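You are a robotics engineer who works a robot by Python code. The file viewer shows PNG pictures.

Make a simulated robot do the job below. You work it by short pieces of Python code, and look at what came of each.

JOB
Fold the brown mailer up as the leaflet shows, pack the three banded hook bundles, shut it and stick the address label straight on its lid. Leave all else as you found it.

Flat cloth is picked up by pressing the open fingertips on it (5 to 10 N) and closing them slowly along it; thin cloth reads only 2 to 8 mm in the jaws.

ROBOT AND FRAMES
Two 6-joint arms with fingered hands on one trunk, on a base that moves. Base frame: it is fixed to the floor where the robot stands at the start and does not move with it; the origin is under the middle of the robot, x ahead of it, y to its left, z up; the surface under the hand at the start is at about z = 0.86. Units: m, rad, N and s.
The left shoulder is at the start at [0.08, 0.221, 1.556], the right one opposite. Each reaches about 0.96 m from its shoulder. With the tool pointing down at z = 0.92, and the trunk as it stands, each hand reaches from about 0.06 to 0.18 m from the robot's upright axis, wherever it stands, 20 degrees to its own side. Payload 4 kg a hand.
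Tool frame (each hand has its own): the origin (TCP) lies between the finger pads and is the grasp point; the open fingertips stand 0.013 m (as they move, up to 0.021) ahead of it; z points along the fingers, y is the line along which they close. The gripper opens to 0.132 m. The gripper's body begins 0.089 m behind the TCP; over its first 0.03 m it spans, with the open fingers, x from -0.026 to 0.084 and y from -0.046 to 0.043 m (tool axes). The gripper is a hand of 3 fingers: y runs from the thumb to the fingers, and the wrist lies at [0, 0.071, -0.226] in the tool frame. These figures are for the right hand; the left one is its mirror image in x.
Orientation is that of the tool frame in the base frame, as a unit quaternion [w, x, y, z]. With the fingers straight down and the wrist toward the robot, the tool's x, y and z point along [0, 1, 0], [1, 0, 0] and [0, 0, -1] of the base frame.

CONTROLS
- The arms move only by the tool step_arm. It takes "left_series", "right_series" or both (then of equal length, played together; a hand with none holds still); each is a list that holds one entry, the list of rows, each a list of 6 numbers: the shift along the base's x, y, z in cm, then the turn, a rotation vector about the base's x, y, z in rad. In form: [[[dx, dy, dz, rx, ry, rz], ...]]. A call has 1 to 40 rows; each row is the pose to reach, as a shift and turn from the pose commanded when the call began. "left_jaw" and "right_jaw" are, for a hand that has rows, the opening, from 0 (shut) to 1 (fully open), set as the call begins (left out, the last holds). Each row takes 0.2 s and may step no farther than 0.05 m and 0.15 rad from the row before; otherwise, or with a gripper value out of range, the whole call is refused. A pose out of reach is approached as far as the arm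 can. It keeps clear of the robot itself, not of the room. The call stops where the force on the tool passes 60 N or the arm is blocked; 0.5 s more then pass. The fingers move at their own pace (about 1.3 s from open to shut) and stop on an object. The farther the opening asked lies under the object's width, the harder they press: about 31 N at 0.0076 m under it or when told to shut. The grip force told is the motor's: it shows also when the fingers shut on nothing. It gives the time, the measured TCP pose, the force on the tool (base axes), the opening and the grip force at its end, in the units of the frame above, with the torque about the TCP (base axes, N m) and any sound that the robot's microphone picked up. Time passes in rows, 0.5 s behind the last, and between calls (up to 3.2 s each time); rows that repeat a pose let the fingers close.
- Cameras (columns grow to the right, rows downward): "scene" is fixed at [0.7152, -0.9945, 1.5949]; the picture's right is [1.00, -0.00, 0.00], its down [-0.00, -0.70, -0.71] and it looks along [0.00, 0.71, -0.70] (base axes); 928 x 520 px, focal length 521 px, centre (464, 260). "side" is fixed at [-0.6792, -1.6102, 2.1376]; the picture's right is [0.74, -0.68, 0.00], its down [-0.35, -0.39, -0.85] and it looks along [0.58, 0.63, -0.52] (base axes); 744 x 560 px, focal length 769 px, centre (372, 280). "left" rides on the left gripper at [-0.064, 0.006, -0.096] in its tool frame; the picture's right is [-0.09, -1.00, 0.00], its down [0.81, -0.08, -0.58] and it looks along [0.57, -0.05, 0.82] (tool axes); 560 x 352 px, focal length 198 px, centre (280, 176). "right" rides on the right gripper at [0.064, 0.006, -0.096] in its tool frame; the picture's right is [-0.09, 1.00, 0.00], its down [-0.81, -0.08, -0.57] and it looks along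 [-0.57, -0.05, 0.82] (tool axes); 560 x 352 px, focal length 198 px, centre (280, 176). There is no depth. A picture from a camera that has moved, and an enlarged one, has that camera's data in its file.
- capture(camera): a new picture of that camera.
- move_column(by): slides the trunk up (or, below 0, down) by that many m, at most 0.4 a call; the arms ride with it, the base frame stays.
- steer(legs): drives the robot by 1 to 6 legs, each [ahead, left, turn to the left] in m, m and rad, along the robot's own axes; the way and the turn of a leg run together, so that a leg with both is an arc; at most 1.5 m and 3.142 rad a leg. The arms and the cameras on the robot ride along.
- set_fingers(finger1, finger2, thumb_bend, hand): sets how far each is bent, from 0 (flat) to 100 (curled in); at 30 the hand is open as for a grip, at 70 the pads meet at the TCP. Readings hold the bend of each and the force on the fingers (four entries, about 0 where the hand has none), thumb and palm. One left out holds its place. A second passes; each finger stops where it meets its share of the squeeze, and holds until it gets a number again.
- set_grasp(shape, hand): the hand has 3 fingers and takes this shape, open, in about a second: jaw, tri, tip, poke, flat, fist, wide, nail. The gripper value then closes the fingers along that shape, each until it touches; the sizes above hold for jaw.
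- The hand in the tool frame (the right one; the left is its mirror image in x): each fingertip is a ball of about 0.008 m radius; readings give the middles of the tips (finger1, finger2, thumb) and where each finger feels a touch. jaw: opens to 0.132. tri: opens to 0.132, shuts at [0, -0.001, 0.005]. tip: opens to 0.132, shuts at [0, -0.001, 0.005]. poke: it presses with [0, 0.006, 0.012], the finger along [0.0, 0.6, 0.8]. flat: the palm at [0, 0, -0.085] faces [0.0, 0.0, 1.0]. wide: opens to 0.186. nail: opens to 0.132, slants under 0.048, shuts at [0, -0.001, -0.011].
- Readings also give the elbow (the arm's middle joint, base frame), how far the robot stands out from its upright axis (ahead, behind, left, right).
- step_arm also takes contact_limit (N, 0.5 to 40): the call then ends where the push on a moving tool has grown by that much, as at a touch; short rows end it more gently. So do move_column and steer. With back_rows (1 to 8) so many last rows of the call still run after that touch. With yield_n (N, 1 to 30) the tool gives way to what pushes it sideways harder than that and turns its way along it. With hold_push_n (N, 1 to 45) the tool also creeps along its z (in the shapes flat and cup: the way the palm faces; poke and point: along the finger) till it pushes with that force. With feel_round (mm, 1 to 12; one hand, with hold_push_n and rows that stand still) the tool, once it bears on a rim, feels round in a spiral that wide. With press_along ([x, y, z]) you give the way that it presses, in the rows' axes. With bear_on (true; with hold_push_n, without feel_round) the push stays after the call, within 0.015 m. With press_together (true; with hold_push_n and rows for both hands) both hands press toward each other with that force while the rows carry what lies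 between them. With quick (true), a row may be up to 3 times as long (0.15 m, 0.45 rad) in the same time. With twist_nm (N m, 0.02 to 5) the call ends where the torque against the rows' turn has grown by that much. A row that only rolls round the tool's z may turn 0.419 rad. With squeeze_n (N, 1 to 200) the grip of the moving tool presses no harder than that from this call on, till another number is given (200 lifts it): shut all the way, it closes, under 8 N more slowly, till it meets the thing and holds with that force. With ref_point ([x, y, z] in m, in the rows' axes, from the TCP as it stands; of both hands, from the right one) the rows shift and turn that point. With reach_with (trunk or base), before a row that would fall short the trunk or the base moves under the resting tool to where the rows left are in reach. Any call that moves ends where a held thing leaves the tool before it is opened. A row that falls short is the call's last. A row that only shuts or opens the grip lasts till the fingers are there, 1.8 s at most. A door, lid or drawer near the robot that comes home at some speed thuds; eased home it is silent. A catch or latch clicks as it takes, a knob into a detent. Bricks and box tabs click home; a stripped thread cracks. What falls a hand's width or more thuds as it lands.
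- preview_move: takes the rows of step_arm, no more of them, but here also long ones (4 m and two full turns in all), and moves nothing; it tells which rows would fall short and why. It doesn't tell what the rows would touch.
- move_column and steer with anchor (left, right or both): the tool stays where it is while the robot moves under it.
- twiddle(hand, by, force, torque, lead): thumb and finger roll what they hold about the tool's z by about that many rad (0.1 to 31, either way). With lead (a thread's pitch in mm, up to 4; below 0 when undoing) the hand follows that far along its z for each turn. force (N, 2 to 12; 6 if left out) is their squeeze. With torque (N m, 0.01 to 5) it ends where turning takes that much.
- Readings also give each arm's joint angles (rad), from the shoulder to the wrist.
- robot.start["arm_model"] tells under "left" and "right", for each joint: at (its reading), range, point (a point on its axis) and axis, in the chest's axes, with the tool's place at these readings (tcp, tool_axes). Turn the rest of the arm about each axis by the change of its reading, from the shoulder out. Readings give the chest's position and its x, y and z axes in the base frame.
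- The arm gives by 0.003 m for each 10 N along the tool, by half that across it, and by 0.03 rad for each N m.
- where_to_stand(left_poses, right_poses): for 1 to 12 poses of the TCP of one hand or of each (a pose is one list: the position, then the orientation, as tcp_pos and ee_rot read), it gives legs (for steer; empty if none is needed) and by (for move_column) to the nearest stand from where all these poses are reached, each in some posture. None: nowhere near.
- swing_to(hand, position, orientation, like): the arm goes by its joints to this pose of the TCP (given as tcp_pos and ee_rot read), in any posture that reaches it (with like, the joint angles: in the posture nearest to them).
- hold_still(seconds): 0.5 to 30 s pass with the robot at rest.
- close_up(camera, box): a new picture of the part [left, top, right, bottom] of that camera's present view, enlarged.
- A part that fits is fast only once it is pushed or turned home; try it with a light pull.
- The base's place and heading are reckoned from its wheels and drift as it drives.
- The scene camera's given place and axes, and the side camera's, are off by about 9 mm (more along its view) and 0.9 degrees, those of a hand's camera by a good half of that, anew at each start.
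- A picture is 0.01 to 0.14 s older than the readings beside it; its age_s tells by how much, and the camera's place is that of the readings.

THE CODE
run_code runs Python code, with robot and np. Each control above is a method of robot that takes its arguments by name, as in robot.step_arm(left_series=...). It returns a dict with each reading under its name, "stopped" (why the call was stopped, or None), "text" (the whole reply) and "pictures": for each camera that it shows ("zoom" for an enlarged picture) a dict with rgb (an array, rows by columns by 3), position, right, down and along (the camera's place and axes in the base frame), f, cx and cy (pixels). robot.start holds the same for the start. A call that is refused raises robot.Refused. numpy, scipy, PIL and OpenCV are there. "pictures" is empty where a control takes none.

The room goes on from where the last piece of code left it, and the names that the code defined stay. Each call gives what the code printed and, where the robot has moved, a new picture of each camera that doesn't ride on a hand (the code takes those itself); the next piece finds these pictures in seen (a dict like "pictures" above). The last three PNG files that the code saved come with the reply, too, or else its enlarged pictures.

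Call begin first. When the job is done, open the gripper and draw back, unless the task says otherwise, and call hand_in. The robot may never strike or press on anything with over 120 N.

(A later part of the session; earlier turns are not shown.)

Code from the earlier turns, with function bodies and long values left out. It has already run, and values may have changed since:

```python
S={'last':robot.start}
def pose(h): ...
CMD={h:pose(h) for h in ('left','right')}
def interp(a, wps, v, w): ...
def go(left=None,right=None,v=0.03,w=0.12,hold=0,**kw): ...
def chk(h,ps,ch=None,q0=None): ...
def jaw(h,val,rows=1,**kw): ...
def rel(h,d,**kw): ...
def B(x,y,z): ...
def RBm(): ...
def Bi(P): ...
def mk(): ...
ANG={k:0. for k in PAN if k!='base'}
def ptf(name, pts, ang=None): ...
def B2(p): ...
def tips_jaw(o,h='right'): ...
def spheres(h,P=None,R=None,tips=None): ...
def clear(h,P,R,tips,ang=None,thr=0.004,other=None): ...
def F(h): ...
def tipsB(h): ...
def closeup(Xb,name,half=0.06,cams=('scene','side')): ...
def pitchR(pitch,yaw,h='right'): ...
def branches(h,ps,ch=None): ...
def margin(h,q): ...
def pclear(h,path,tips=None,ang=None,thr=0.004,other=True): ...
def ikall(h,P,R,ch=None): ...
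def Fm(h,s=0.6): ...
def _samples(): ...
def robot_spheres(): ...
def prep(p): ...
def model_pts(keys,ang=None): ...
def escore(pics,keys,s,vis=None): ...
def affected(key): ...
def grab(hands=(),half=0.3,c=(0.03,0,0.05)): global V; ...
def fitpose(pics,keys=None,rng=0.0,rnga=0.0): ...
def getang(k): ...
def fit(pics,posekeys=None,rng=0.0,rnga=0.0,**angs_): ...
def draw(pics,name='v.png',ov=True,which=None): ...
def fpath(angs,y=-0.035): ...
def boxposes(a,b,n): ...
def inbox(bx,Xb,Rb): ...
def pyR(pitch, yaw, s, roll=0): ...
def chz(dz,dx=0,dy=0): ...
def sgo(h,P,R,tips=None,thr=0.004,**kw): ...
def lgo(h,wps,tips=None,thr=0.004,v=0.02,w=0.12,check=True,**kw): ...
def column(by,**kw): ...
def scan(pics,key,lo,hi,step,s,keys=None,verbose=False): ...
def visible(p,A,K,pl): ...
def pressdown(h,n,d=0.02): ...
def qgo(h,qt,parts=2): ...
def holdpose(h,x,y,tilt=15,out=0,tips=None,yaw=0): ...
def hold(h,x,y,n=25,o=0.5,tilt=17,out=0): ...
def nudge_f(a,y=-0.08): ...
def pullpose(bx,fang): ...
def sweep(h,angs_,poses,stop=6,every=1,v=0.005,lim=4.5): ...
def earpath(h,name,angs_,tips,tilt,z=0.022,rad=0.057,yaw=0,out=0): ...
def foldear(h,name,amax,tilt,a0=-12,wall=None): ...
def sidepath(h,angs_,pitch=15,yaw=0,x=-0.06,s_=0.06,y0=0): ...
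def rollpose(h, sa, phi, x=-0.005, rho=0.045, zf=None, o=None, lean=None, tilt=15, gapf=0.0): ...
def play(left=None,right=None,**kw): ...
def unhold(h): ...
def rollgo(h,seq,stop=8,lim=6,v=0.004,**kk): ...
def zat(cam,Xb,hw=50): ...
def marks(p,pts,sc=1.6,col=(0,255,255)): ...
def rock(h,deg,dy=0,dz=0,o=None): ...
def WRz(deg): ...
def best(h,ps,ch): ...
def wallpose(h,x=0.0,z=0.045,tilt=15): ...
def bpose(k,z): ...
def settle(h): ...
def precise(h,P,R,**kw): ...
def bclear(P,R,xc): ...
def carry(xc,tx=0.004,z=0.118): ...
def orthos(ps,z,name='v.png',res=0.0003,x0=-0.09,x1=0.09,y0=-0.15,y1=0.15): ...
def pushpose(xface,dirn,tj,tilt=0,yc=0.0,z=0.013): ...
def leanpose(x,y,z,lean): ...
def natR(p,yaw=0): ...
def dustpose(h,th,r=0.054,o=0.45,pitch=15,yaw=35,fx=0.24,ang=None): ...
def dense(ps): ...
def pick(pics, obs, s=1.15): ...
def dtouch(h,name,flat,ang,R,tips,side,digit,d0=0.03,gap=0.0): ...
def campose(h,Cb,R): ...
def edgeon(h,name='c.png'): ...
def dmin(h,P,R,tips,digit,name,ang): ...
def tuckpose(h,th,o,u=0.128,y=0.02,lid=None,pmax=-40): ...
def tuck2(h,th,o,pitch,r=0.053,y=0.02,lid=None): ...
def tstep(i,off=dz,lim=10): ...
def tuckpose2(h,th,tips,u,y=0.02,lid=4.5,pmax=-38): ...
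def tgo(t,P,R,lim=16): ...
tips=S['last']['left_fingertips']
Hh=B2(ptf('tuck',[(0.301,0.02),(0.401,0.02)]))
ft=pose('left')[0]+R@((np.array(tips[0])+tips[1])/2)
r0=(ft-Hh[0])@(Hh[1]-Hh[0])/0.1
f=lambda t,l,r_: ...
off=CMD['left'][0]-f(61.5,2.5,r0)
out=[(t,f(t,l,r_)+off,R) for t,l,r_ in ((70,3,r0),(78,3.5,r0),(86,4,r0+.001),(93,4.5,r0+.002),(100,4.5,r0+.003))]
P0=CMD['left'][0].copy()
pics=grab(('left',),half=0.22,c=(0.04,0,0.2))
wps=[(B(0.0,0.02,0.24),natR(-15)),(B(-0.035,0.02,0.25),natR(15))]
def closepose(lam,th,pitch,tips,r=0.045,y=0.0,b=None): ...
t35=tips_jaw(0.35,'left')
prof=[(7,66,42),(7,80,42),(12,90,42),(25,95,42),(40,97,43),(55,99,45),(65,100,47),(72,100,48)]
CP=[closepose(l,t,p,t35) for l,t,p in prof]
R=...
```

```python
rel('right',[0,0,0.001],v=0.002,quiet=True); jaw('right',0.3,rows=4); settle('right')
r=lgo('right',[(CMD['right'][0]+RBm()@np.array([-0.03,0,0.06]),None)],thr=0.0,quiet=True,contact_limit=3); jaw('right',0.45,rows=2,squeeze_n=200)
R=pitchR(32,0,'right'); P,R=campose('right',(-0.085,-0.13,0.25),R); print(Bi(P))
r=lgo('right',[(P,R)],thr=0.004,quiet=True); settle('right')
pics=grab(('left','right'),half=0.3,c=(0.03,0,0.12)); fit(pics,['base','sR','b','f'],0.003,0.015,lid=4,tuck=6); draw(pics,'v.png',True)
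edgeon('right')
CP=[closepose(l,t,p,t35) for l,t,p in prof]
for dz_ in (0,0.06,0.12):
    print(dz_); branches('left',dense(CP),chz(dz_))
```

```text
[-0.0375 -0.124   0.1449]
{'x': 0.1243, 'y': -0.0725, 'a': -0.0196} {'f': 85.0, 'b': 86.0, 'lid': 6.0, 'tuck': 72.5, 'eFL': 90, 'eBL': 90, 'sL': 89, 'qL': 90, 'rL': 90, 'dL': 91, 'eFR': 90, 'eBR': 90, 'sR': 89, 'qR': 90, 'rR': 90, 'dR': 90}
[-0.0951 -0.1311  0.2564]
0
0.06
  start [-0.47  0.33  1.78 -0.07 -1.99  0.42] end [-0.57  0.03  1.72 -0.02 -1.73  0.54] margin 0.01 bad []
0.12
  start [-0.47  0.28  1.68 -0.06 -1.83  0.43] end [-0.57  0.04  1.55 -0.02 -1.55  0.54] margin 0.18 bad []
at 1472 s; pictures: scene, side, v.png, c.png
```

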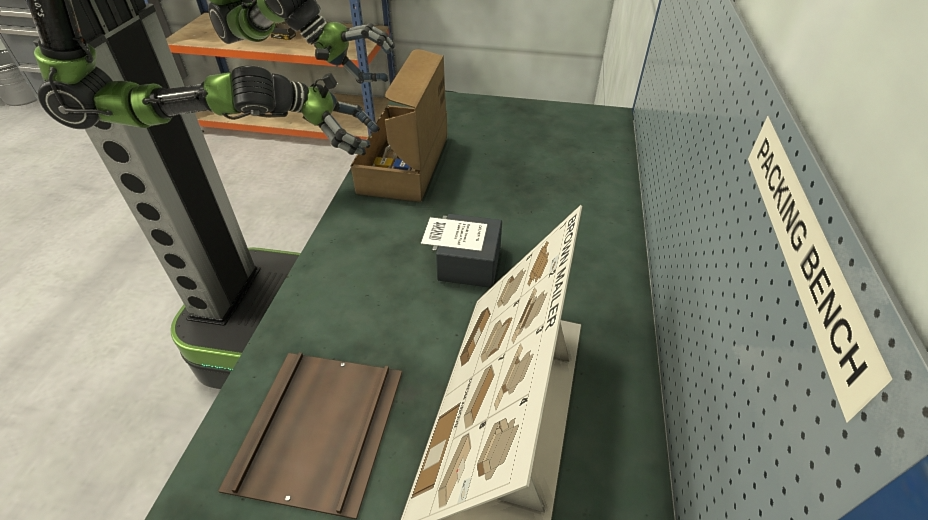

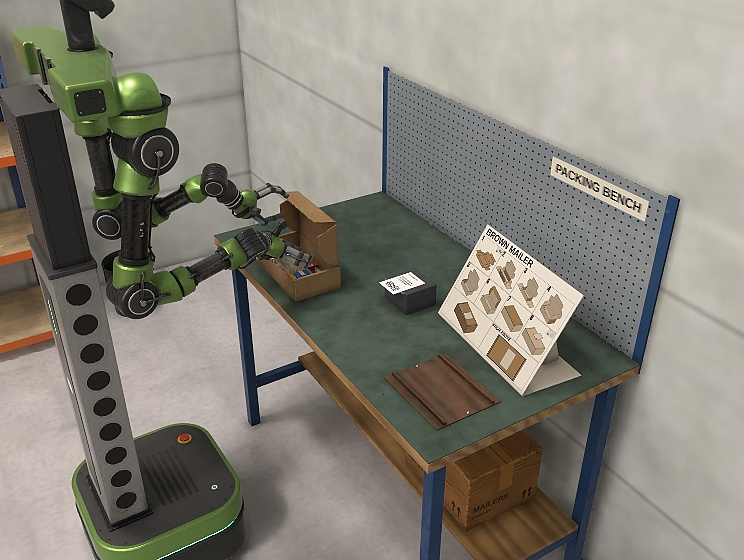

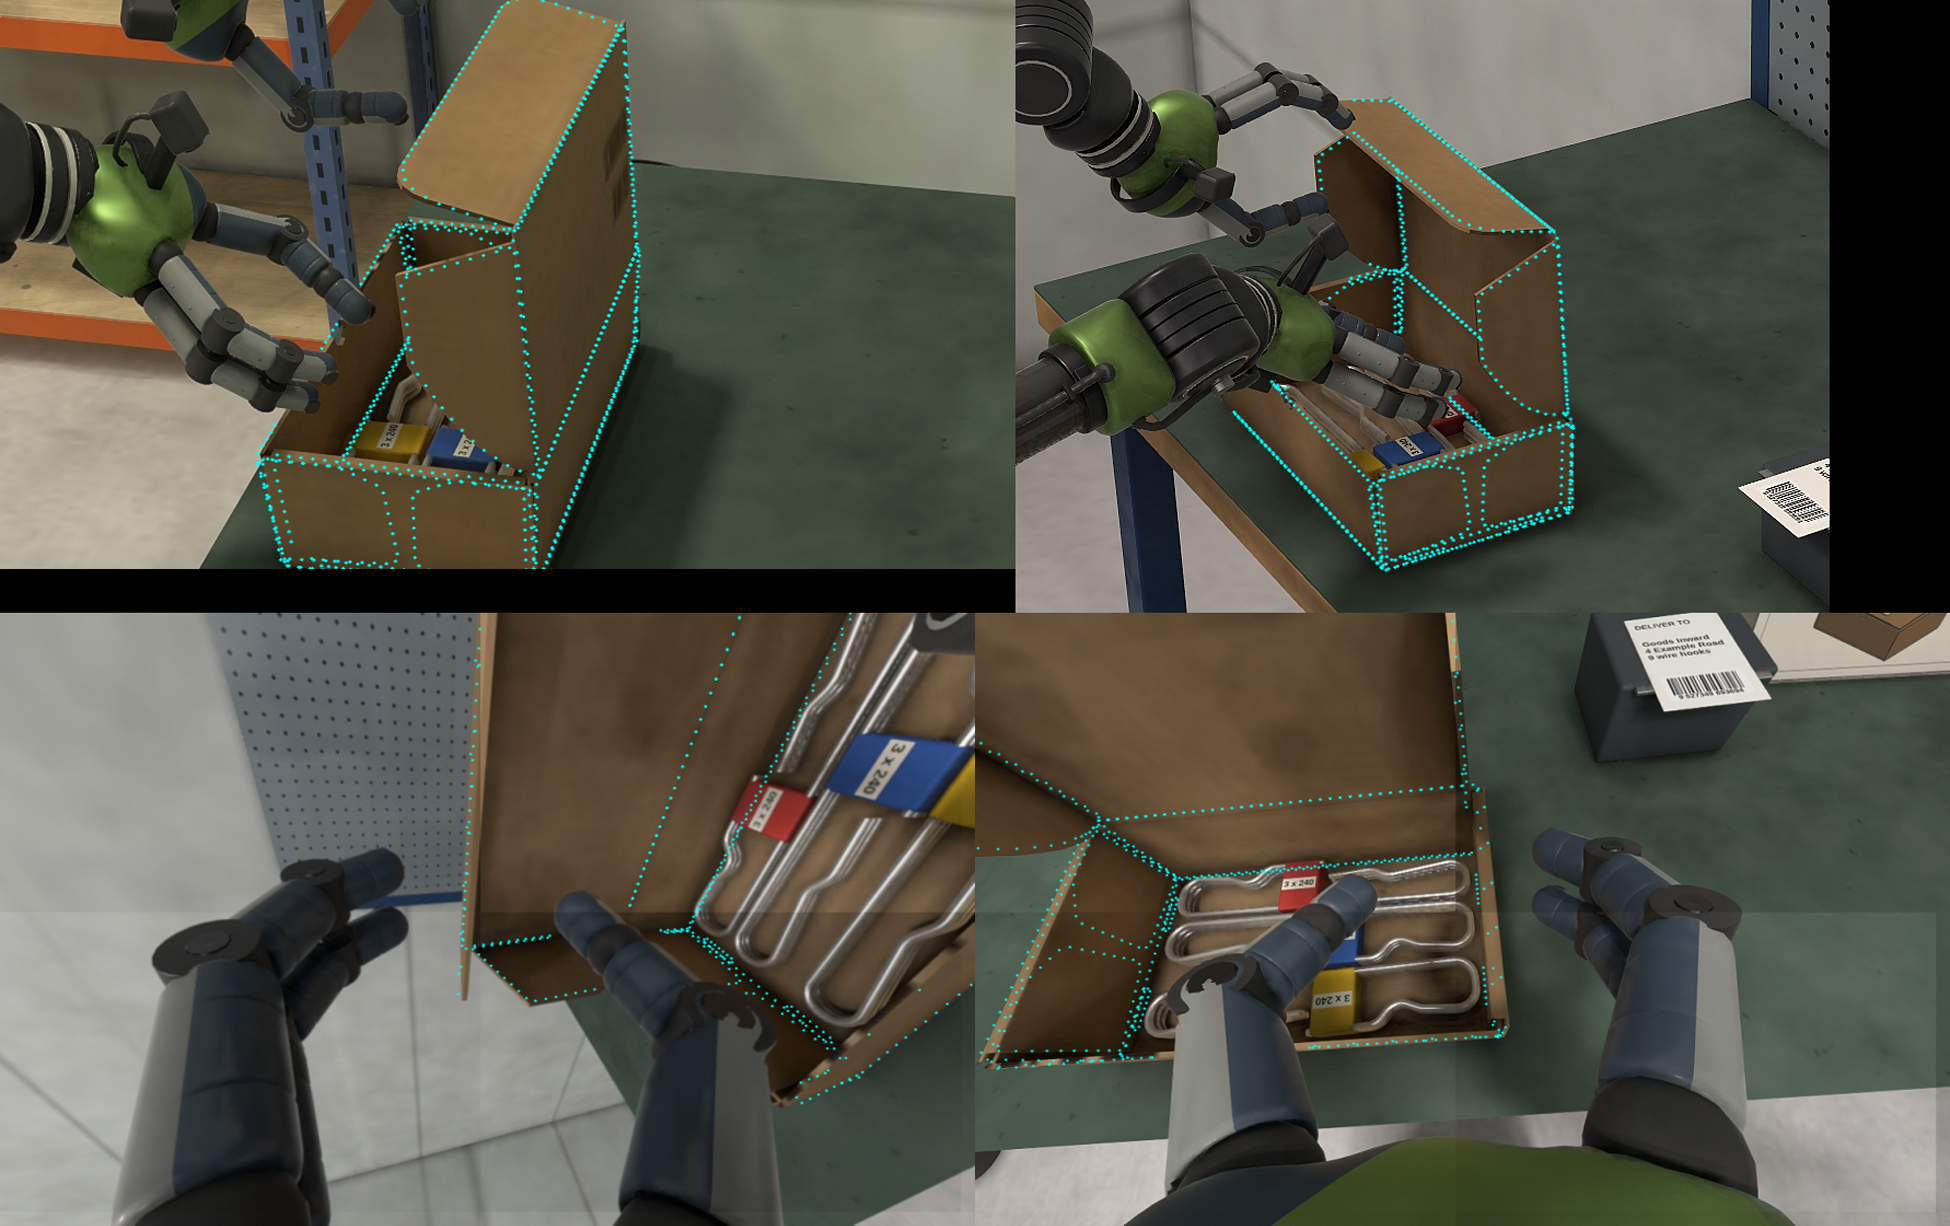

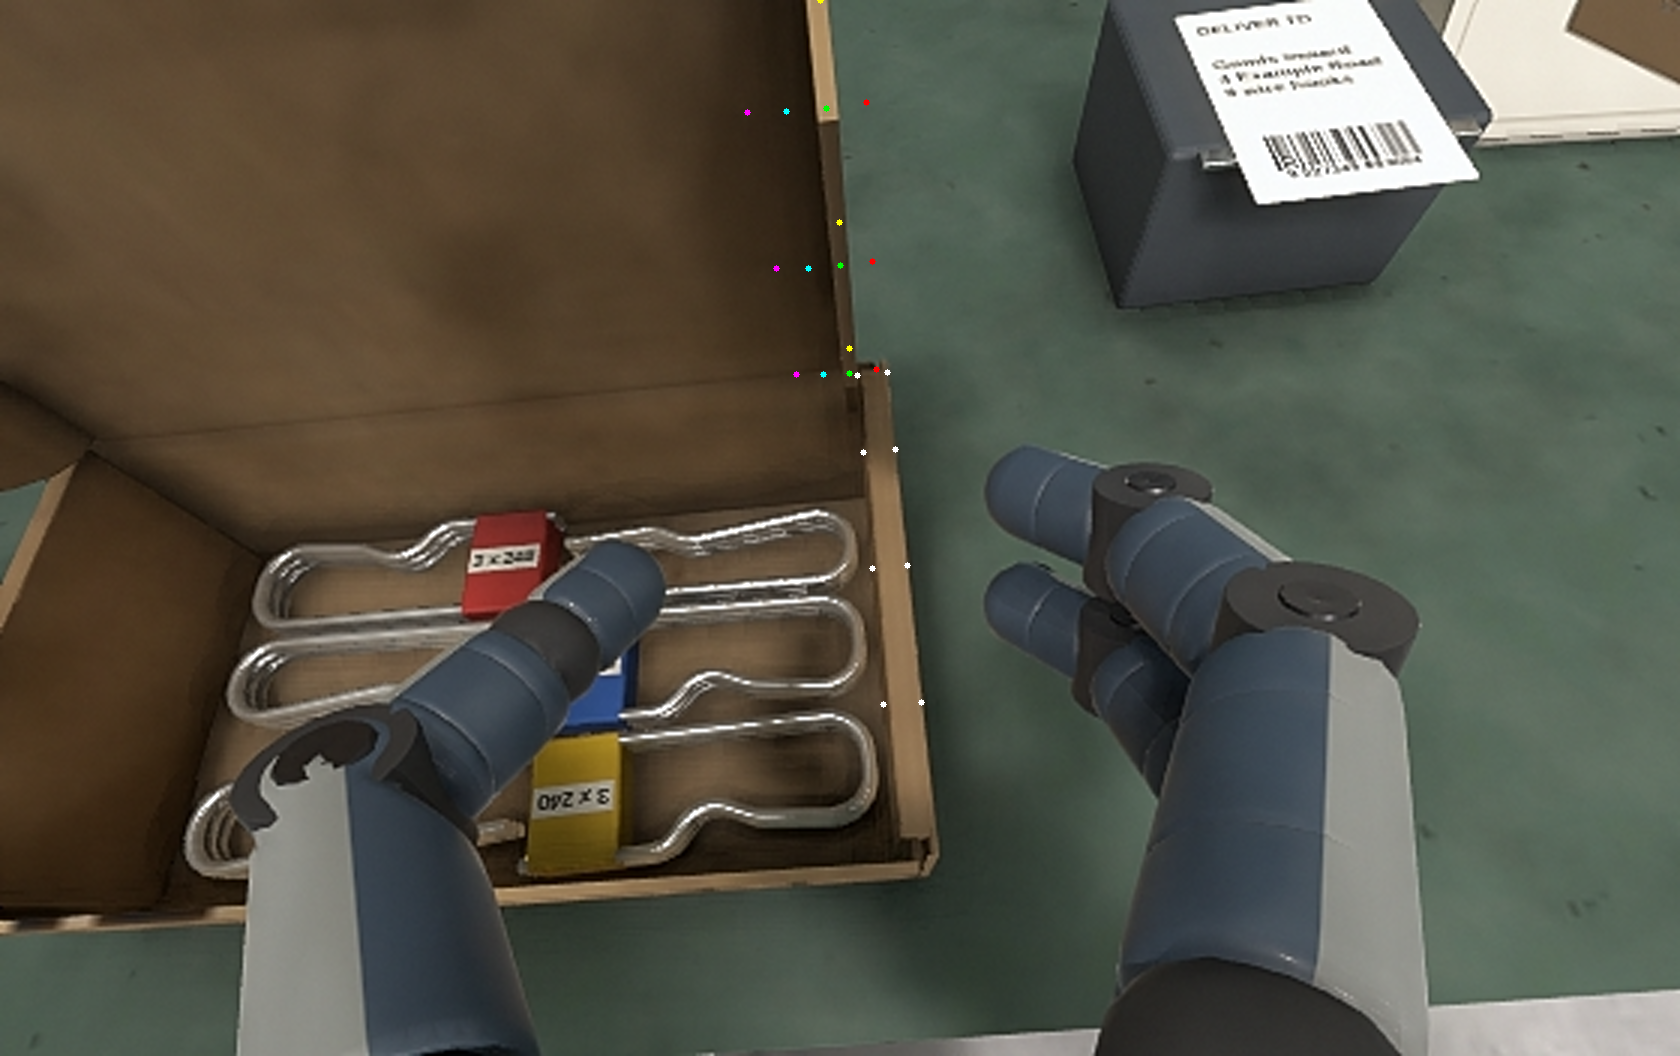

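```python
column(0.12)
R=pitchR(55,0,'right'); P,R=campose('right',(-0.085,-0.21,0.33),R); print(Bi(P))
r=lgo('right',[(P,R)],thr=0.01,quiet=True)
jaw('left',0.35,rows=2); tips=S['last']['left_fingertips']; print(tips)
P,R=closepose(6,72,44,tips)
r=lgo('left',[(P+[0,0,0.04],R),(P+[0,0,0.008],R)],thr=0.003,quiet=True); settle('left'); settle('right')
print(Bi(pose('left')[0]),Bi(P),S['last']['chest position'],np.round(S['last']['left_joint angles'],2))
pics=grab(('left','right'),half=0.3,c=(0.03,0,0.12)); draw(pics,'v.png',True)
```

```text
>> right hand out of reach, approached as far as the arm can: row 1
chest z 1.5867
[-0.0824 -0.204   0.2147]
[[-0.0125, 0.0306, 0.0055], [0.0112, 0.0306, 0.0053], [0.0001, -0.0325, 0.0033]]
[ 0.0547 -0.0004  0.2807] [ 0.0559 -0.0001  0.2737] [0.0268, 0.1917, 1.5866] [-0.47  0.3   0.    1.71 -0.05 -1.91  0.43]
at 1480 s; pictures: scene, side, v.png
```

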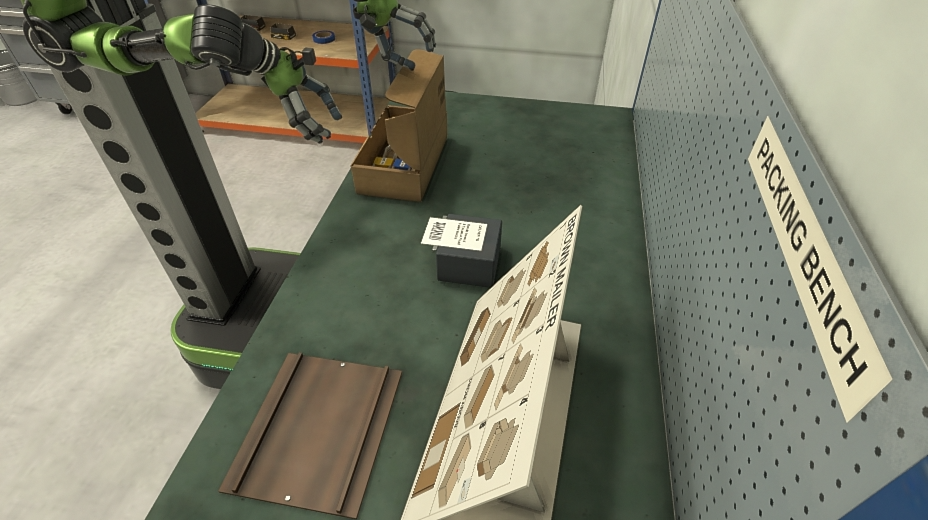

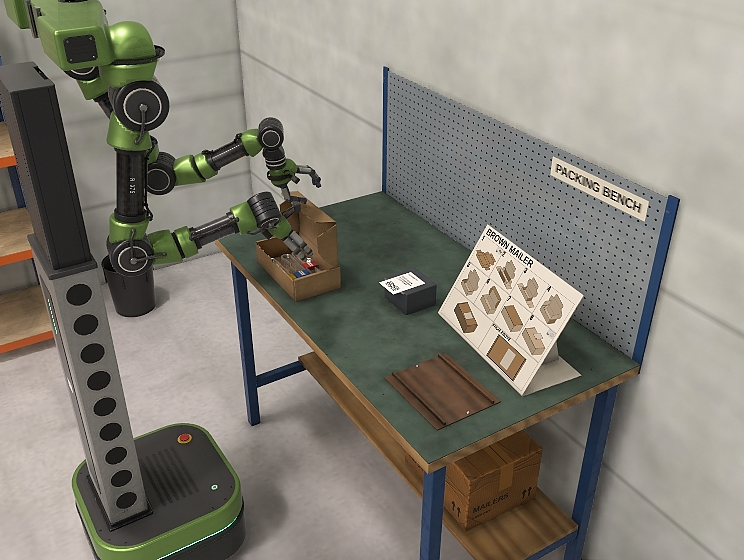

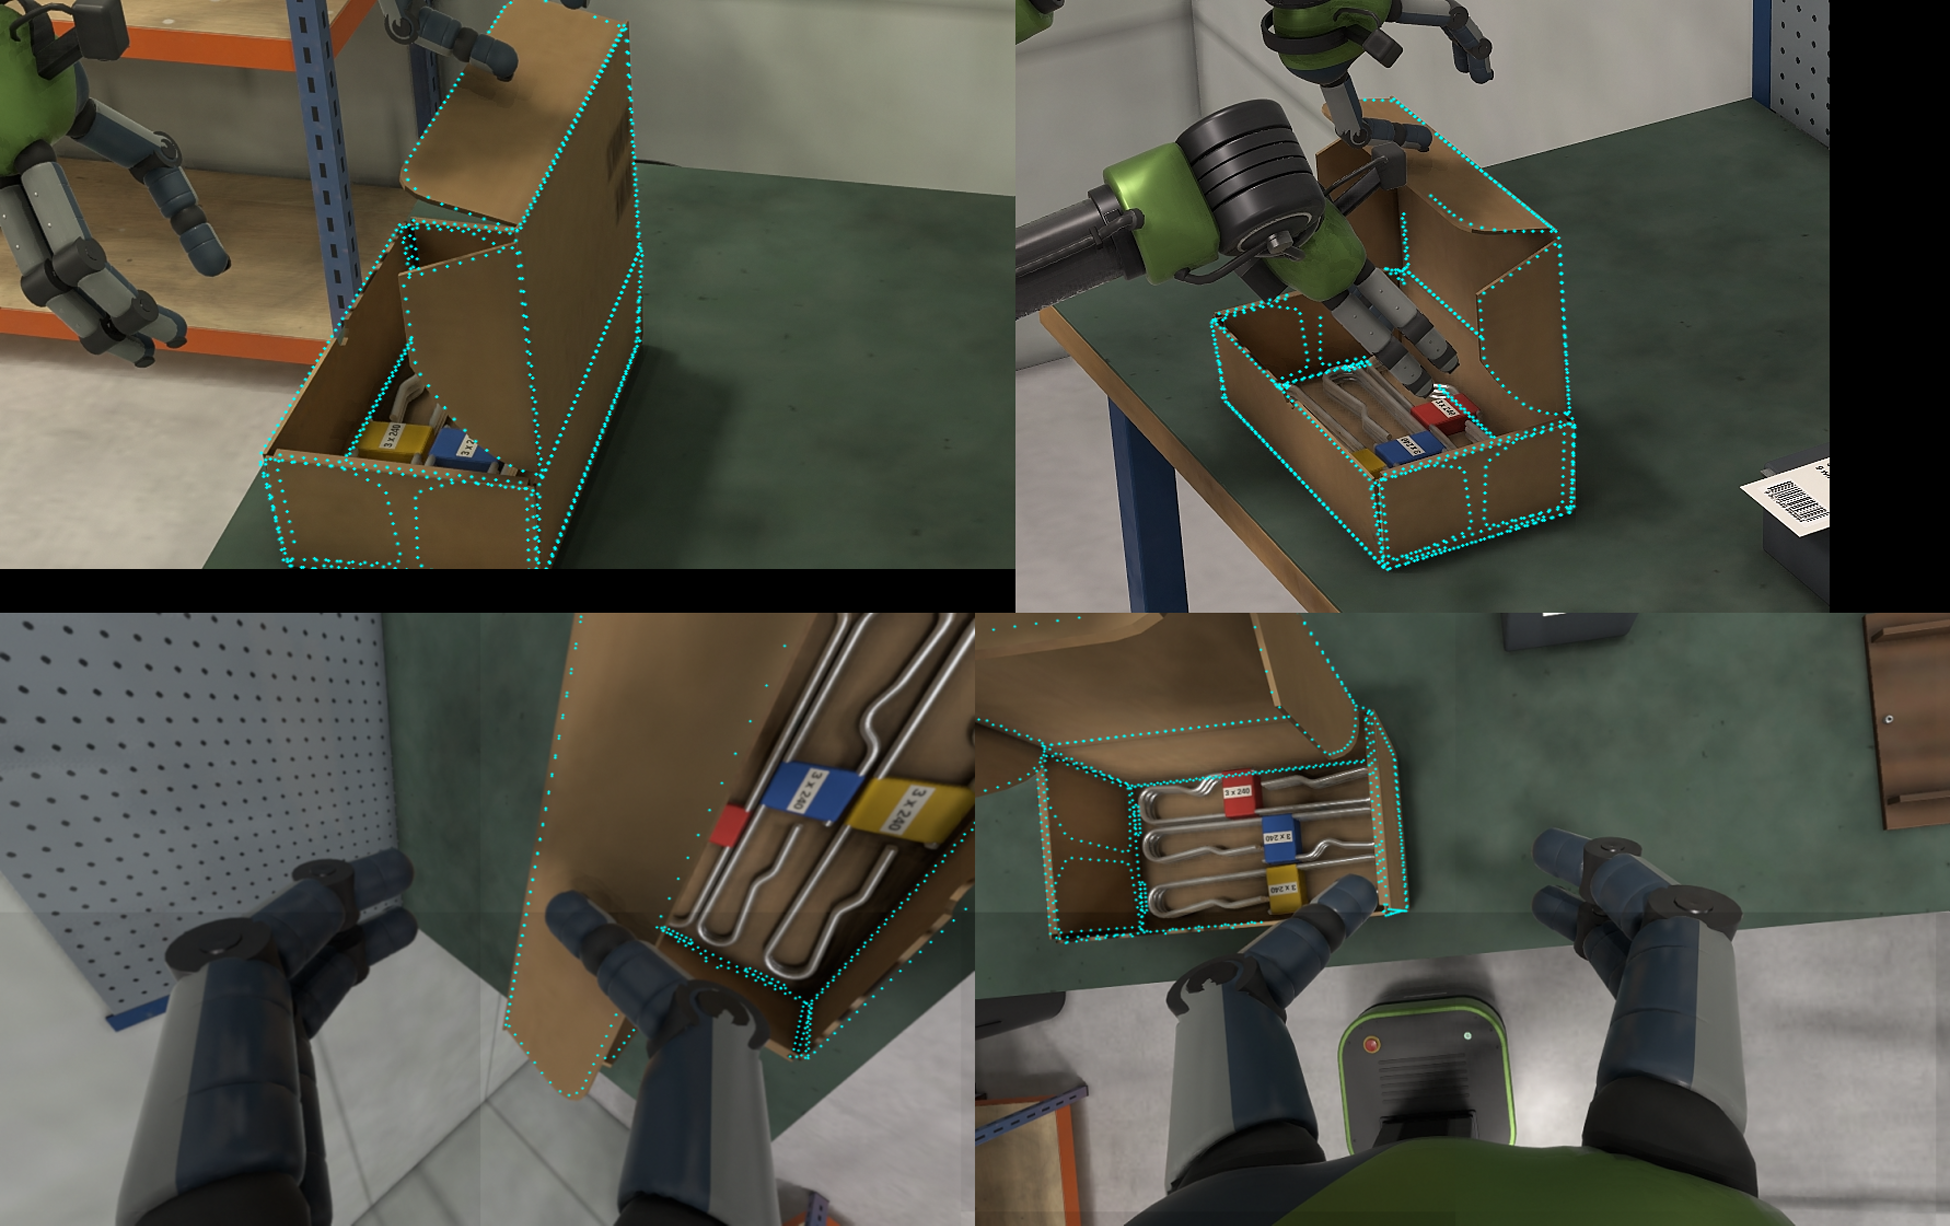

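```python
def rroll(lam,th,p): return 0.056-0.0085*np.radians((lam+th-p)-(6+72-44))
def cp(lam,th,p): return closepose(lam,th,p,tips,r=rroll(lam,th,p))
P,R=cp(6,72,44); go(left=(P+[0,0,0.005],R),v=0.005,quiet=True)
def cgo(lam,th,p,lim=8):
    P,R=cp(lam,th,p); path=interp(CMD['left'],[(P,R)],0.004,0.05)
    r=play(left=path+[path[-1]]*2,quiet=True,contact_limit=lim); print((lam,th,p),F('left').round(1),r['left_finger forces'],r['left_fingertips'][2],r['stopped']); return not r['stopped']
for a in [(6,78,44),(7,86,44),(11,92,44),(18,94,44),(25,95,44),(33,96,44),(40,97,44)]:
    if not cgo(*a): break
ANG['lid']=40; ANG['tuck']=97
pics=grab(('left','right'),half=0.25,c=(0.0,0,0.1)); fit(pics,[],lid=8,tuck=10); draw(pics,'v.png',True)
```

```text
(6, 78, 44) [-0.1  0.6 -0.6] [0.0, 0.0, 0.0, 0.0, 0.0, 0.0] [0.0001, -0.0325, 0.0033] None
(7, 86, 44) [-0.3  1.4  0.7] [0.1, 0.1, 0.0, 0.0, 1.6, 0.0] [-0.0003, -0.0314, 0.0044] None
(11, 92, 44) [ 0.6 -0.4  3.2] [0.0, 0.0, 0.1, 0.1, 2.3, 0.1] [0.0001, -0.032, 0.003] None
(18, 94, 44) [ 0.5 -0.4  2.1] [0.0, 0.0, 0.0, 0.0, 2.3, 0.0] [0.0001, -0.032, 0.003] None
(25, 95, 44) [-0.3 -1.1  2.3] [0.1, 0.0, 0.0, 0.0, 2.2, 0.0] [0.0001, -0.032, 0.003] None
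(33, 96, 44) [-0.2  1.   1.3] [0.4, 1.0, 0.0, 0.0, 0.0, 0.0] [0.0, -0.0331, 0.0041] None
(40, 97, 44) [0.1 0.7 2.1] [0.8, 1.4, 0.0, 0.0, 0.0, 0.0] [0.0, -0.0331, 0.0041] None
{'x': 0.1243, 'y': -0.0725, 'a': -0.0196} {'f': 85.0, 'b': 86.0, 'lid': 36.5, 'tuck': 94.5, 'eFL': 90, 'eBL': 90, 'sL': 89, 'qL': 90, 'rL': 90, 'dL': 91, 'eFR': 90, 'eBR': 90, 'sR': 89, 'qR': 90, 'rR': 90, 'dR': 90}
at 1492 s; pictures: scene, side, v.png
```

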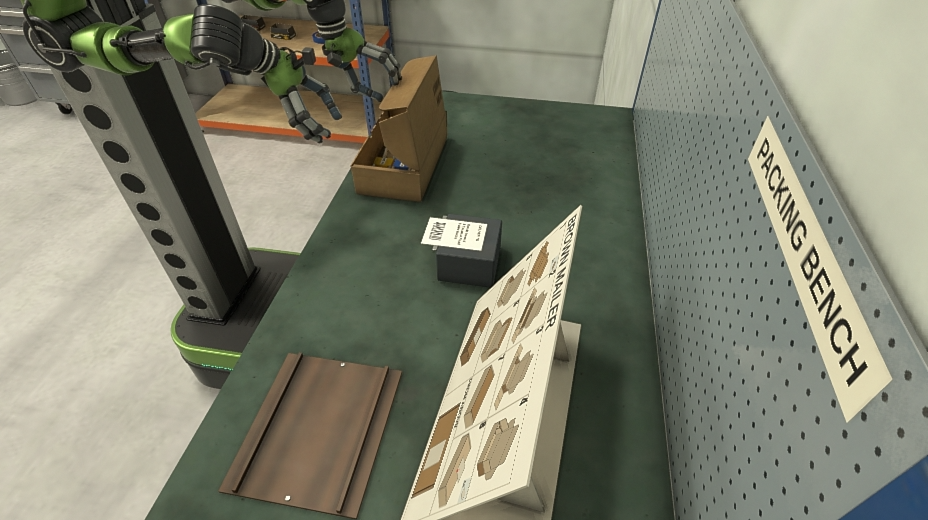

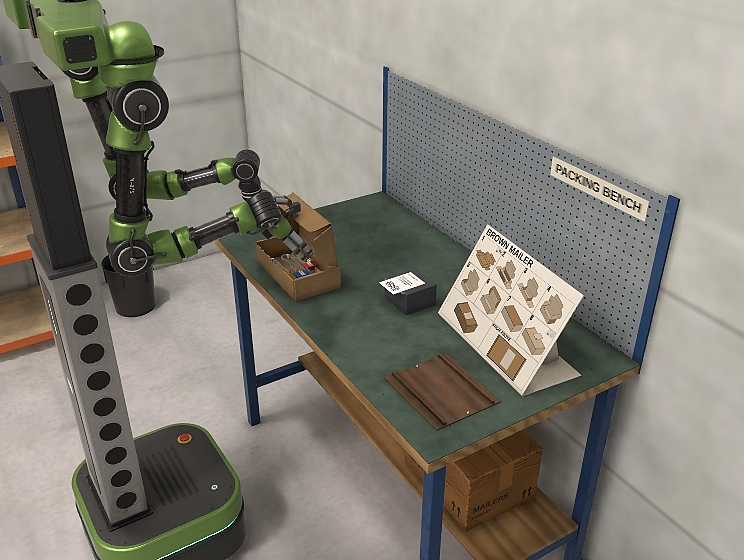

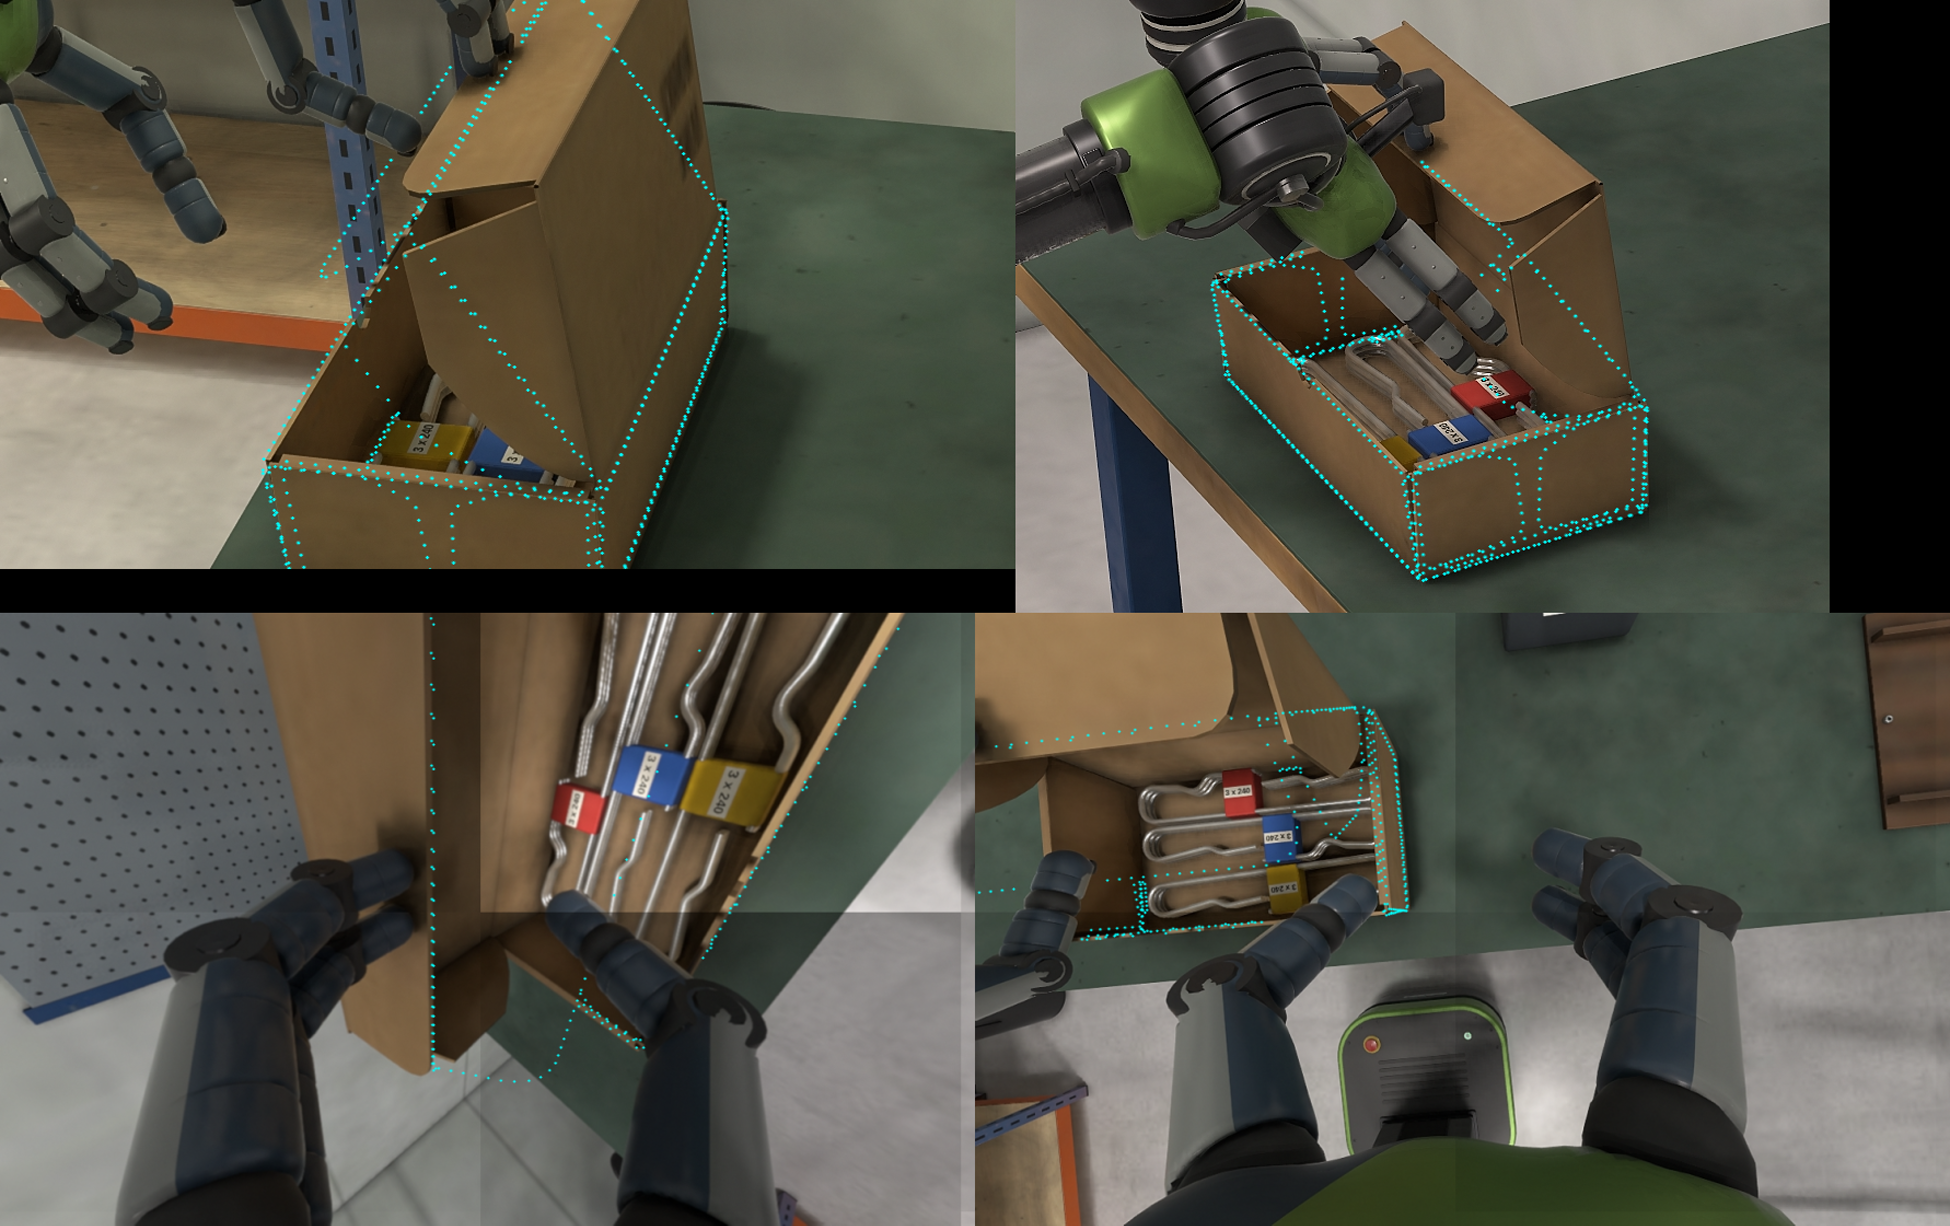

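```python
ANG['lid']=14; ANG['tuck']=85
fit(pics,[],lid=(5,25),tuck=(70,100)); draw(pics,'v.png',True)
print(tipsB('left'),ptf('tuck',[(0.301,0),(0.371,0)]))
closeup((0.055,-0.132,0.082),'c.png',0.04,('scene','side'))
closeup((0.055,0.132,0.082),'c2.png',0.05,('left','right'))
```

```text
{'x': 0.1243, 'y': -0.0725, 'a': -0.0196} {'f': 85.0, 'b': 86.0, 'lid': 13.0, 'tuck': 91.0, 'eFL': 90, 'eBL': 90, 'sL': 89, 'qL': 90, 'rL': 90, 'dL': 91, 'eFR': 90, 'eBR': 90, 'sR': 89, 'qR': 90, 'rR': 90, 'dR': 90}
[[-0.0001 -0.0119  0.2197]
 [ 0.0006  0.0121  0.2194]
 [-0.0462  0.      0.1738]] [[ 0.0581  0.      0.2243]
 [-0.0109  0.      0.2121]]
at 1492 s; pictures: v.png, c.png, c2.png
```

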